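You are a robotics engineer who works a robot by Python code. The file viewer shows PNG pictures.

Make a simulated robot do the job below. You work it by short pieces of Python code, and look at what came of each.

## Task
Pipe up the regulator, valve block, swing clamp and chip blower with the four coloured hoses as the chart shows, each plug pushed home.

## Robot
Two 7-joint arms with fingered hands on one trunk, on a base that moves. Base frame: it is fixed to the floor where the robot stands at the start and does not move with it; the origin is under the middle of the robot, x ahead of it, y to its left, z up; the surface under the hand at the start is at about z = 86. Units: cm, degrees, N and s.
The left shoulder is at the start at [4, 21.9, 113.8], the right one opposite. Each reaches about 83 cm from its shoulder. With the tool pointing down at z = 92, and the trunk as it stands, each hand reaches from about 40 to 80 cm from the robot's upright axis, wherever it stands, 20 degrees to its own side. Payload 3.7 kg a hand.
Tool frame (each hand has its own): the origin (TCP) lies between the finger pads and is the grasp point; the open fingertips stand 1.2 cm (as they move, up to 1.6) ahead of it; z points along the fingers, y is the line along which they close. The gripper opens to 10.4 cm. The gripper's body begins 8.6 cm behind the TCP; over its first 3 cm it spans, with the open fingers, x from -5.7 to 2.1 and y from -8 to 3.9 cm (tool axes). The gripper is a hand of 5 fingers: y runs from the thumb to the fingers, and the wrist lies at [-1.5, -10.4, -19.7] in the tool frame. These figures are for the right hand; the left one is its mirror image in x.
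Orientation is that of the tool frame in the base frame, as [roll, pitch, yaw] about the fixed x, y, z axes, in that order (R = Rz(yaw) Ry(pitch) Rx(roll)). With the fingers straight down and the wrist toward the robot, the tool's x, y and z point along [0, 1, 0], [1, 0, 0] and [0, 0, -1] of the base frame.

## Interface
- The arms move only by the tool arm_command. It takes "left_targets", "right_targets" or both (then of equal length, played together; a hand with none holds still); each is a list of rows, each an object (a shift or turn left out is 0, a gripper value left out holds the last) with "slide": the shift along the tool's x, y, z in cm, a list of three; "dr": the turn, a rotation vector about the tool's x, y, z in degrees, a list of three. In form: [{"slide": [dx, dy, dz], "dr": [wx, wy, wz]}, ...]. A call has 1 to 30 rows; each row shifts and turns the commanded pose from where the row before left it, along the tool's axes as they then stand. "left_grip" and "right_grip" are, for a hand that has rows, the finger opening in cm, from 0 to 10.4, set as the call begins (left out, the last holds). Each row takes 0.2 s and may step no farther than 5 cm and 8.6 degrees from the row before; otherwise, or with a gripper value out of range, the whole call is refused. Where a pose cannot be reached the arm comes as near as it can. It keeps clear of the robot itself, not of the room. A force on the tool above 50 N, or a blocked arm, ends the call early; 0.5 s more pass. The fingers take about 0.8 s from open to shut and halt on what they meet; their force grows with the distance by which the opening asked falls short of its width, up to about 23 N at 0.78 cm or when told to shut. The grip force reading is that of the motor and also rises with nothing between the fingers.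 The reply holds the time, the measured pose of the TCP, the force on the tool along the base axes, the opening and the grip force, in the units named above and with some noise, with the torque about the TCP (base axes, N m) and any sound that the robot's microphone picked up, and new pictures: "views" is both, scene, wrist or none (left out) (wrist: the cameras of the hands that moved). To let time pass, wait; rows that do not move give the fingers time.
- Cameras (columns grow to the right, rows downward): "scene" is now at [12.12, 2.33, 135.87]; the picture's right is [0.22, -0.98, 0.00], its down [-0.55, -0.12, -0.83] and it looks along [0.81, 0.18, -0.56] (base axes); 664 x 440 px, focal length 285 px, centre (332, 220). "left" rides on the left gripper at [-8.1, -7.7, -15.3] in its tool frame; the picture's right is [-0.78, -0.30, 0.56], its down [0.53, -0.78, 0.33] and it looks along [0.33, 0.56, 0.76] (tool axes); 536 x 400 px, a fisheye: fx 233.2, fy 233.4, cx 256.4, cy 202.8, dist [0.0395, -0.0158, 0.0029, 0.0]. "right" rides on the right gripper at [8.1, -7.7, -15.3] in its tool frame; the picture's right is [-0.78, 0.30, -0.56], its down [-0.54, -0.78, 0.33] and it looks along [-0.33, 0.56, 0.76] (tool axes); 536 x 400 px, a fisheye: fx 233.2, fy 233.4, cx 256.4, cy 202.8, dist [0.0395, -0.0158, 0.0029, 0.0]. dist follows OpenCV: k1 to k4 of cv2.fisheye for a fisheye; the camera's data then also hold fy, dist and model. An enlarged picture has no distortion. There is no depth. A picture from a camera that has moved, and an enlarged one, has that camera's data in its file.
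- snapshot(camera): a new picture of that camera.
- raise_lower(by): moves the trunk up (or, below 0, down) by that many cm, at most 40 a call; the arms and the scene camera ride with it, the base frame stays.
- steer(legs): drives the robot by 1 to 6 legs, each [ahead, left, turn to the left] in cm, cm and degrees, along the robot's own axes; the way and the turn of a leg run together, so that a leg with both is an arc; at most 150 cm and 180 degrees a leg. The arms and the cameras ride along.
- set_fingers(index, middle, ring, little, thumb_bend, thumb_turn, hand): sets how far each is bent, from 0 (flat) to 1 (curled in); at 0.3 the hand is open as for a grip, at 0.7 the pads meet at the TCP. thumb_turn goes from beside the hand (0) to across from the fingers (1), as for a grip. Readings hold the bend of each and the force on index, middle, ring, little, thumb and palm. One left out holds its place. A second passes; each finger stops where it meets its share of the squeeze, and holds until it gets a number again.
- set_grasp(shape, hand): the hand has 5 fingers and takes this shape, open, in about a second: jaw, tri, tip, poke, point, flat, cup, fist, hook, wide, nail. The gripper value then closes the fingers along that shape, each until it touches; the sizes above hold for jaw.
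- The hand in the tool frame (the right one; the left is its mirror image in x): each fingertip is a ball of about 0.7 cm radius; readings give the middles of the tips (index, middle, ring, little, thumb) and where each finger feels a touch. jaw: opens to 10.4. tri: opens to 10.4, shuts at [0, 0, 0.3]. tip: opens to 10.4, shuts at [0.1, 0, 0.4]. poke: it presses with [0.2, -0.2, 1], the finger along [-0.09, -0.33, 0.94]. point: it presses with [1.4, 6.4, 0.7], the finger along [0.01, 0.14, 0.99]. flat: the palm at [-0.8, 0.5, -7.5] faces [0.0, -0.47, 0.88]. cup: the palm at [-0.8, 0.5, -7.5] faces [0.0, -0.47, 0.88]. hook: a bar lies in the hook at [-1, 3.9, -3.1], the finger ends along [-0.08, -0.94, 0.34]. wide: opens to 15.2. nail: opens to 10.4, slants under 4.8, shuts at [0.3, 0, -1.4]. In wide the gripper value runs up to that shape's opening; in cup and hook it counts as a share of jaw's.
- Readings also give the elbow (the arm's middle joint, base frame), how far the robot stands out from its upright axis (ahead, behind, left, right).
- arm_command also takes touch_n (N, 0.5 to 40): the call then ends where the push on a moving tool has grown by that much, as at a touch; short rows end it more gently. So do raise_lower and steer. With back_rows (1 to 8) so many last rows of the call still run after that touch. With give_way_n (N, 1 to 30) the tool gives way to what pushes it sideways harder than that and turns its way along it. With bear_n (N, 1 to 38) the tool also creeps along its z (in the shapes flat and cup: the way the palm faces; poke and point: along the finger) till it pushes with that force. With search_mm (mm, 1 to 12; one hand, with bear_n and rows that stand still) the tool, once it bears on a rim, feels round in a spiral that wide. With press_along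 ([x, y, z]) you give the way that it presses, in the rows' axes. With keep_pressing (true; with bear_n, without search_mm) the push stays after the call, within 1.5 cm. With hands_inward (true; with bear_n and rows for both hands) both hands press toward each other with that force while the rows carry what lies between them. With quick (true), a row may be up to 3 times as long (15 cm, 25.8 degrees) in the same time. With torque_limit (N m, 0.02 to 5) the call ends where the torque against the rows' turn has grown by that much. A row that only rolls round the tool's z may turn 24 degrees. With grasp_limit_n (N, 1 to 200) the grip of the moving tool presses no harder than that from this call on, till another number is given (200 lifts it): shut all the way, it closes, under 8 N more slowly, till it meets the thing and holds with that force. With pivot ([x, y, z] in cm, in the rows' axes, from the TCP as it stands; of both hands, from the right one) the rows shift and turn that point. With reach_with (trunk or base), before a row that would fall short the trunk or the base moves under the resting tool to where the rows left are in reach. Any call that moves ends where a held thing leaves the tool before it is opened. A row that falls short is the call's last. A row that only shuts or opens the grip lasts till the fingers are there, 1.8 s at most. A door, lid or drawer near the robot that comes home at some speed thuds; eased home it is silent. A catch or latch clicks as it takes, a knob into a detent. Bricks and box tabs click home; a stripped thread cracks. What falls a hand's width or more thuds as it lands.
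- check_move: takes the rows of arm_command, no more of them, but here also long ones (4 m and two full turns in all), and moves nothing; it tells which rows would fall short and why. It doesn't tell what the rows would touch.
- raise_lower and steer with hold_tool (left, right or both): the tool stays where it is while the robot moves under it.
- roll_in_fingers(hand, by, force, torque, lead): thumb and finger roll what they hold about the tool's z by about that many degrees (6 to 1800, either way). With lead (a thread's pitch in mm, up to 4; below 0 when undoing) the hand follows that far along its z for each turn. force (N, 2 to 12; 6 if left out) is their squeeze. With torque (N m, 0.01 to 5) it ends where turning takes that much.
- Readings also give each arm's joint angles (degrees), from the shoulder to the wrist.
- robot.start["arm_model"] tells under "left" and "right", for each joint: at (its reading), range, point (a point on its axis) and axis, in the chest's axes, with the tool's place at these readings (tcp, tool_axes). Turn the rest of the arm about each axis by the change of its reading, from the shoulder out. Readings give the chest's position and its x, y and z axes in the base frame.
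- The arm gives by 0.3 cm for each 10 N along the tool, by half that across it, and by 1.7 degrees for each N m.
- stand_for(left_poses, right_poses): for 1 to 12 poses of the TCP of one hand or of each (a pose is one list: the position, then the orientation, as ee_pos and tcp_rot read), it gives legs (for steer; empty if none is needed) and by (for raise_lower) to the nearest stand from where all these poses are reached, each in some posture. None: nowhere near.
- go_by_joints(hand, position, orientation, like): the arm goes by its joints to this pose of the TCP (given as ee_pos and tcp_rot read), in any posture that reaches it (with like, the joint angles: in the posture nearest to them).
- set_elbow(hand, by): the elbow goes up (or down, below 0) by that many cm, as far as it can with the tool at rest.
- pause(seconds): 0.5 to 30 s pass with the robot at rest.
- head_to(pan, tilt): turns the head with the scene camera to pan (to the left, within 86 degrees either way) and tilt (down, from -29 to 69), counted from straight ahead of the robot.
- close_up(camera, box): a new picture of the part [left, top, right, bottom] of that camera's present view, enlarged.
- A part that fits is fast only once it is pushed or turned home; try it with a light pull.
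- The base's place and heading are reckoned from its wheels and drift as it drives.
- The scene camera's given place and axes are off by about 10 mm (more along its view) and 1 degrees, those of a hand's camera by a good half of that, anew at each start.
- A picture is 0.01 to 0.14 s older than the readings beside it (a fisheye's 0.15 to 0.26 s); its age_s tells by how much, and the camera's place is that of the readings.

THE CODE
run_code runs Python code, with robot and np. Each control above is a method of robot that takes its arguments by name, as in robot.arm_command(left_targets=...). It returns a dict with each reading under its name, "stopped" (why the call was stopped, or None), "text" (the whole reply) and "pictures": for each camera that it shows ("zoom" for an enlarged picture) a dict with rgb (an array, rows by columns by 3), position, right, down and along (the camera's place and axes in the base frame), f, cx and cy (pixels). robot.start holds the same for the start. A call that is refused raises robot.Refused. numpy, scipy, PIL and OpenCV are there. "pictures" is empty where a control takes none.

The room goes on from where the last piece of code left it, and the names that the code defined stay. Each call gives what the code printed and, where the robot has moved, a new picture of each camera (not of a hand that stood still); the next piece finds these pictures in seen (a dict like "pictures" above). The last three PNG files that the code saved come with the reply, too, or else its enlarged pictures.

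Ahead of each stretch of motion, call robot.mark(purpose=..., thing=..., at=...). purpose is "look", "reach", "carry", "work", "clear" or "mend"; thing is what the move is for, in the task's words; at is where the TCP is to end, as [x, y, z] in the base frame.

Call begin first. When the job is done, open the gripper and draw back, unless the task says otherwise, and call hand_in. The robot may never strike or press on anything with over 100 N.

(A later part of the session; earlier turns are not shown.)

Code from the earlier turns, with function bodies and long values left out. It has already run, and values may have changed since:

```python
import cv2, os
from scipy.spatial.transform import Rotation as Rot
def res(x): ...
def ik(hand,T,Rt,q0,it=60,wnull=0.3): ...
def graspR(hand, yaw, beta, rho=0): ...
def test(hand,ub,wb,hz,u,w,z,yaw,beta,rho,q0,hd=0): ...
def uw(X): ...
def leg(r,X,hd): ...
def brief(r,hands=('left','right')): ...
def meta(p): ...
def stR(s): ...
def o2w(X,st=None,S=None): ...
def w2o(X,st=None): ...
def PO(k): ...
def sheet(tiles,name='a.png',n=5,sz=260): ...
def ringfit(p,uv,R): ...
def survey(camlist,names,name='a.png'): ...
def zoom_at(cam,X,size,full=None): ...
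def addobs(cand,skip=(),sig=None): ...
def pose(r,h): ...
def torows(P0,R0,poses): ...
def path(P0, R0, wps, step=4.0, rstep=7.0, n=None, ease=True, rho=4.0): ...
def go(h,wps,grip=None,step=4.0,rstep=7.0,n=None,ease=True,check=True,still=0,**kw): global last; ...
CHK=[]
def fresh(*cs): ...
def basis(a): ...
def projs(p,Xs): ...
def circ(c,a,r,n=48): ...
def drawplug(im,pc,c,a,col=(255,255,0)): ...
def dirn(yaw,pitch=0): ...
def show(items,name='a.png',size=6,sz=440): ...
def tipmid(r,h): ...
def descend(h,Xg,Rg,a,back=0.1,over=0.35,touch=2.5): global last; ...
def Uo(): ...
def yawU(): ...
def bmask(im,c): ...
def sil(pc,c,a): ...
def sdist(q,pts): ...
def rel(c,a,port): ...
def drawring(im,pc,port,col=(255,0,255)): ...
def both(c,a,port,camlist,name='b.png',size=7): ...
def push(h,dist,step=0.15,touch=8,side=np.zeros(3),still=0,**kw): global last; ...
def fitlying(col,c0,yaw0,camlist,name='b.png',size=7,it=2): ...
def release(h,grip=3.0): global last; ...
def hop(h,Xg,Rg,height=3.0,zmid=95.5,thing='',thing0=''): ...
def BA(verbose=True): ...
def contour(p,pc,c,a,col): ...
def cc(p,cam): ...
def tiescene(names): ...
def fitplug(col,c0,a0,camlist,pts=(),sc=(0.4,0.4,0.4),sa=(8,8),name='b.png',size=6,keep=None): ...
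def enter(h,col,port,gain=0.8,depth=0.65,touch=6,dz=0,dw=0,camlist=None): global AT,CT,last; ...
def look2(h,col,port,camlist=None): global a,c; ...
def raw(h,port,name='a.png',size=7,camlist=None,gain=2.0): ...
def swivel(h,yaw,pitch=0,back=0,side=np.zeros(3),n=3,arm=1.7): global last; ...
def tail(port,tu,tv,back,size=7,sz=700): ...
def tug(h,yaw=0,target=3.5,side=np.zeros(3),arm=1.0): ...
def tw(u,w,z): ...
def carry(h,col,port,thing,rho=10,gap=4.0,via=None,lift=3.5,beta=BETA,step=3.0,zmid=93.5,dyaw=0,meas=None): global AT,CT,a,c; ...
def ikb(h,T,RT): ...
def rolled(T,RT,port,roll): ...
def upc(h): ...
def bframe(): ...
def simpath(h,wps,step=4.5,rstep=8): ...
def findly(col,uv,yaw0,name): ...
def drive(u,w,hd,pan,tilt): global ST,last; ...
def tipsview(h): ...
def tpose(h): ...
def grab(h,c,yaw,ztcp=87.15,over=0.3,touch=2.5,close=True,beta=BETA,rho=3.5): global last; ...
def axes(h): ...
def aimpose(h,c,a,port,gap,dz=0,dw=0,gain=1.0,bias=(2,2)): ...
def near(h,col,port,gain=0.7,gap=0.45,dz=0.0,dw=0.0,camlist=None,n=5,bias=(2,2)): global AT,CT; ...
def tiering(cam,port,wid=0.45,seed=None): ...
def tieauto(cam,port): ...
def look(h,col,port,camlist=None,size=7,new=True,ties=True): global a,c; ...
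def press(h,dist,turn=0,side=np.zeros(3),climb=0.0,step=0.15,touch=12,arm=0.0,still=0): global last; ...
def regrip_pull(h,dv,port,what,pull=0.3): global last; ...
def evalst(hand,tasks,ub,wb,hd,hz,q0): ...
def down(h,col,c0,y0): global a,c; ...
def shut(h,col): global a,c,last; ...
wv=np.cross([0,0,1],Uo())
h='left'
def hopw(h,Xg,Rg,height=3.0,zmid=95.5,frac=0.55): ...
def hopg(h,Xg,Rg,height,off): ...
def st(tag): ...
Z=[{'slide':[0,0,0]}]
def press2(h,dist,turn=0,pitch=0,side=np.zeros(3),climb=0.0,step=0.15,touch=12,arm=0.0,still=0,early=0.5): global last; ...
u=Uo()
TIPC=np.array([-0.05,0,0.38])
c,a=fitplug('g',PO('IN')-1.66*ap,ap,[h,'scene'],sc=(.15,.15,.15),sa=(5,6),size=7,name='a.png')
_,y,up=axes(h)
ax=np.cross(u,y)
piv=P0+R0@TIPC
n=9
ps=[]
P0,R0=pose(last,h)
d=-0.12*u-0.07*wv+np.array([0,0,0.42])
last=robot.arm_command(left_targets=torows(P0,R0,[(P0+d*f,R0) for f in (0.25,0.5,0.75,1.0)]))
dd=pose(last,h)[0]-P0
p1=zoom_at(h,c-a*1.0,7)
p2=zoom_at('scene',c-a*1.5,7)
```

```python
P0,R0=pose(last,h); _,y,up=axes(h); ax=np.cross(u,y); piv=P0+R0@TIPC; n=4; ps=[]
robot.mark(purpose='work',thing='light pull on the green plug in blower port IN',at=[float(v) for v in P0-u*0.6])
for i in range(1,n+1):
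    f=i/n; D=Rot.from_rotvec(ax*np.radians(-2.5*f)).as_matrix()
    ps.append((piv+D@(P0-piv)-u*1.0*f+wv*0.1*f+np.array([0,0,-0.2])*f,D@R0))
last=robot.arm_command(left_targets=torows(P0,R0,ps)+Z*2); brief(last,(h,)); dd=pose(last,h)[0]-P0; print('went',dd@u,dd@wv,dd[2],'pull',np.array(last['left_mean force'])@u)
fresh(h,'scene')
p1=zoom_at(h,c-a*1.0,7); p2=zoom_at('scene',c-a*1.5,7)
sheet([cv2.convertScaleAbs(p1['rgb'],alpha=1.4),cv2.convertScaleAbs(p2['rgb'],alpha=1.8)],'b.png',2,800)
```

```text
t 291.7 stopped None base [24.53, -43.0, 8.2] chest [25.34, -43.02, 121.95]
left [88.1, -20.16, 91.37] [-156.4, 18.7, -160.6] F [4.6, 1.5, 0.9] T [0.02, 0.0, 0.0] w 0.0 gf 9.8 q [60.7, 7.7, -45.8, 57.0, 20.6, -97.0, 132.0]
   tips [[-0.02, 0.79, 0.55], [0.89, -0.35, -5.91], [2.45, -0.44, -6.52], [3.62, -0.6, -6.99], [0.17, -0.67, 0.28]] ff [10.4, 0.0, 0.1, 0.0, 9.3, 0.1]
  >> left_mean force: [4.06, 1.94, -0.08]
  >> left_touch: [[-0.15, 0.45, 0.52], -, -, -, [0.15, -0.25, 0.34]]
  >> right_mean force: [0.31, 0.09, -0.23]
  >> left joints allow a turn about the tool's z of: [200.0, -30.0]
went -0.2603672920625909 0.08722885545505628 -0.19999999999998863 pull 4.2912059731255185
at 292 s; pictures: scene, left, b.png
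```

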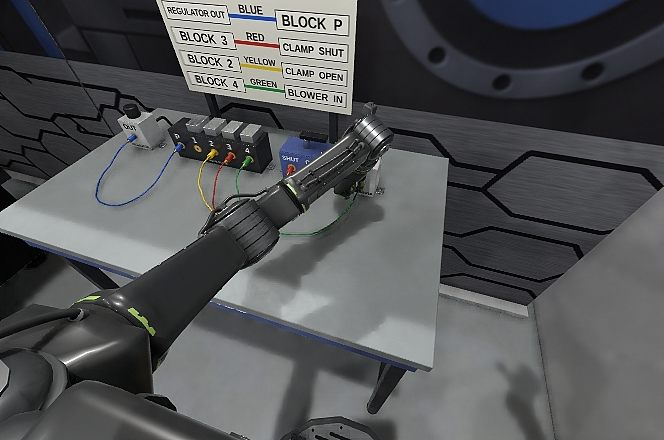

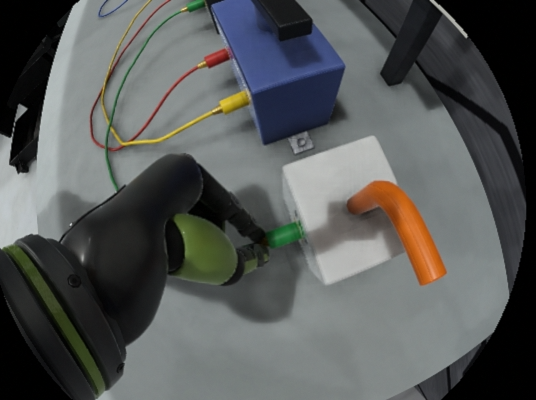

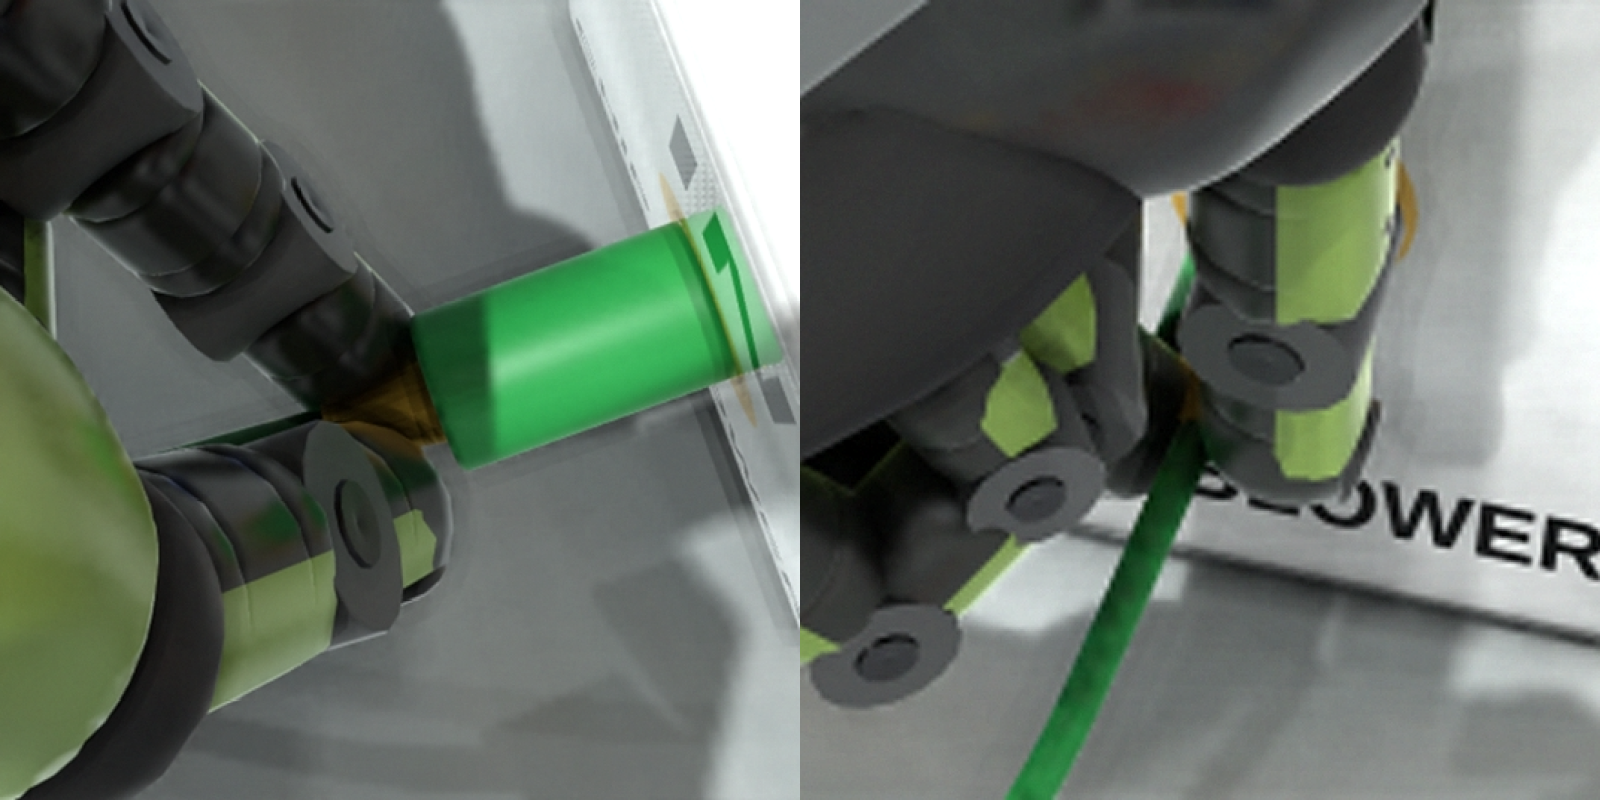

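```python
P0,R0=pose(last,h)
Rf=graspR(h,yawU()-50,22,8); Tf=tw(63,-33,97)
wps=[(P0-u*1.5-R0[:,2]*3.5,R0),(Tf,Rf)]
go(h,wps,step=3.5,rstep=7,check='only')
if 'every row' in CHK[-1]:
    robot.mark(purpose='clear',thing='green hose, job done',at=[float(v) for v in Tf])
    last=robot.arm_command(left_targets=Z,left_grip=5.0,grasp_limit_n=200)
    P0,R0=pose(last,h); wps=[(P0-u*1.5-R0[:,2]*3.5,R0),(Tf,Rf)]
    go(h,wps,step=3.5,rstep=7,check=False)
    fresh('scene',h)
    ims=[cv2.convertScaleAbs(zoom_at('scene',PO(k)-Uo()*1.3,8)['rgb'],alpha=1.5) for k in ('OUT','P','2','3','4','SHUT','OPEN','IN')]
    sheet(ims,'a.png',4,400)
    ims=[cv2.convertScaleAbs(zoom_at('left',PO(k)-Uo()*1.3,8)['rgb'],alpha=1.3) for k in ('OUT','P','2','3','4','SHUT','OPEN','IN')]
    sheet(ims,'b.png',4,400)
```

```text
12 every row is in reach
left fingertips at the last pose, as now bent (base frame): [[66.6, -23.1, 96.8], [64.0, -21.1, 102.4], [62.6, -20.1, 102.4], [61.6, -19.3, 102.5], [65.4, -24.0, 97.1]]
rows 12 miss [-0.25 -0.23  0.12] [ 0.08 -0.22  0.23]
t 296.5 stopped None base [24.52, -43.01, 8.2] chest [24.96, -43.12, 121.73]
left [65.96, -23.52, 97.12] [-171.6, 21.9, 141.4] F [-0.1, 0.3, -0.2] T [-0.01, -0.01, 0.01] w 5.1 gf 0.0 q [46.9, 40.4, -54.4, 131.3, 30.9, -105.7, 112.2]
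   tips [[0.0, 3.15, 0.43], [0.97, -0.46, -4.75], [2.48, -0.71, -5.61], [3.63, -0.81, -6.22], [-0.01, -3.34, 0.39]] ff [0.1, 0.0, 0.0, 0.0, 0.0, 0.0]
  >> left joints allow a turn about the tool's z of: [80.0, -50.0]
at 297 s; pictures: scene, left, a.png, b.png
```

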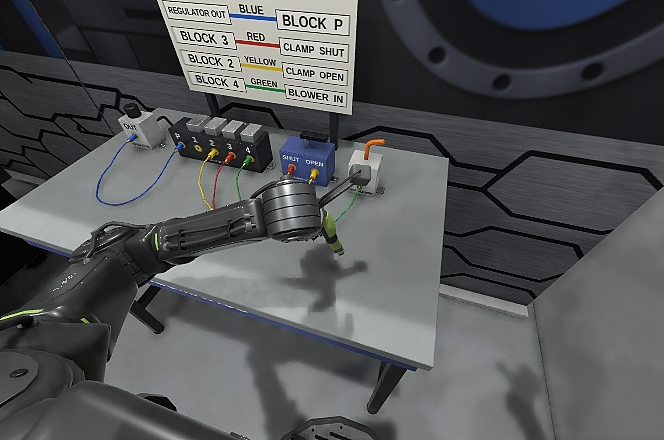

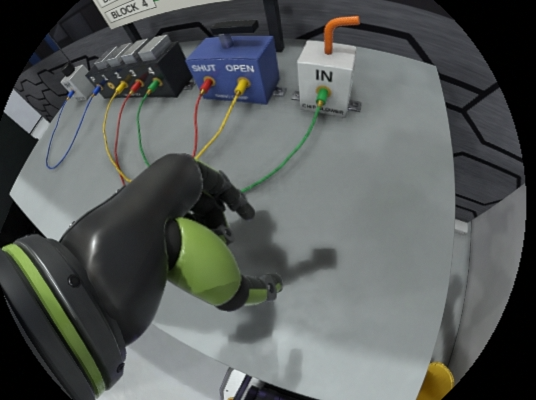

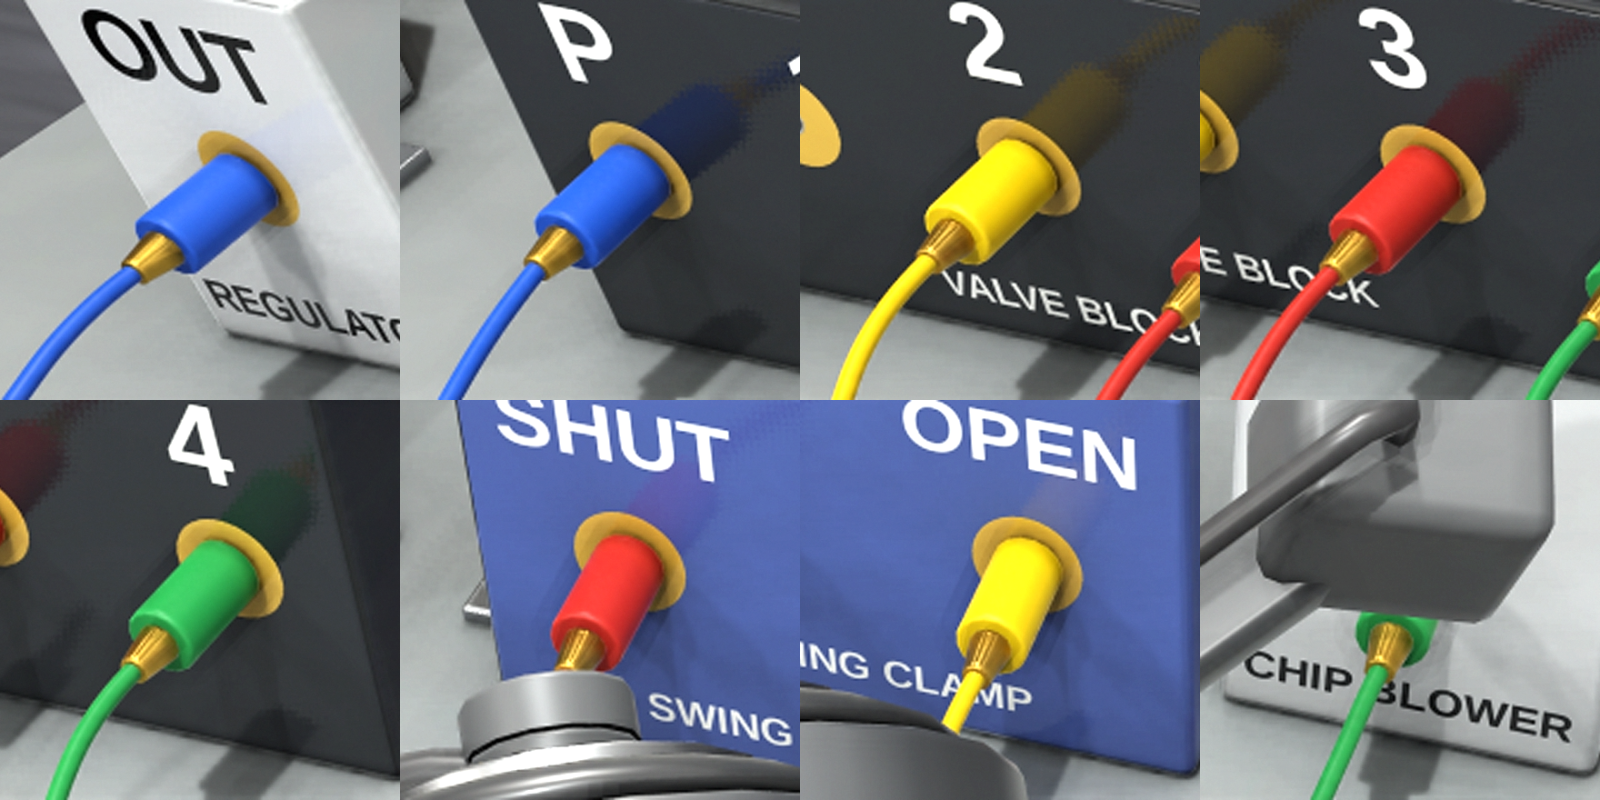

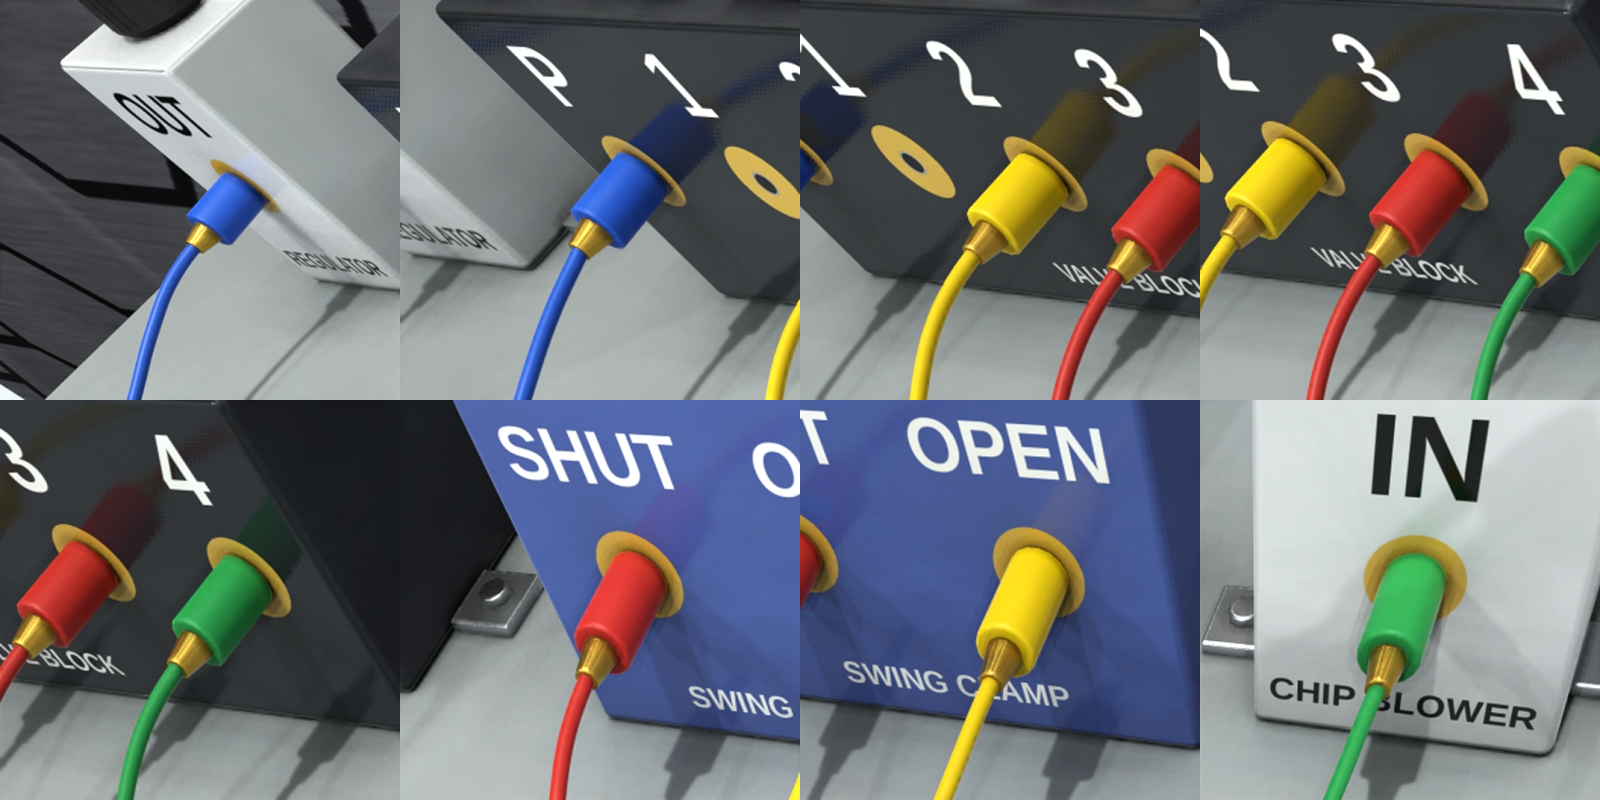

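Request:
hand_in()

```text
Handed in.
```

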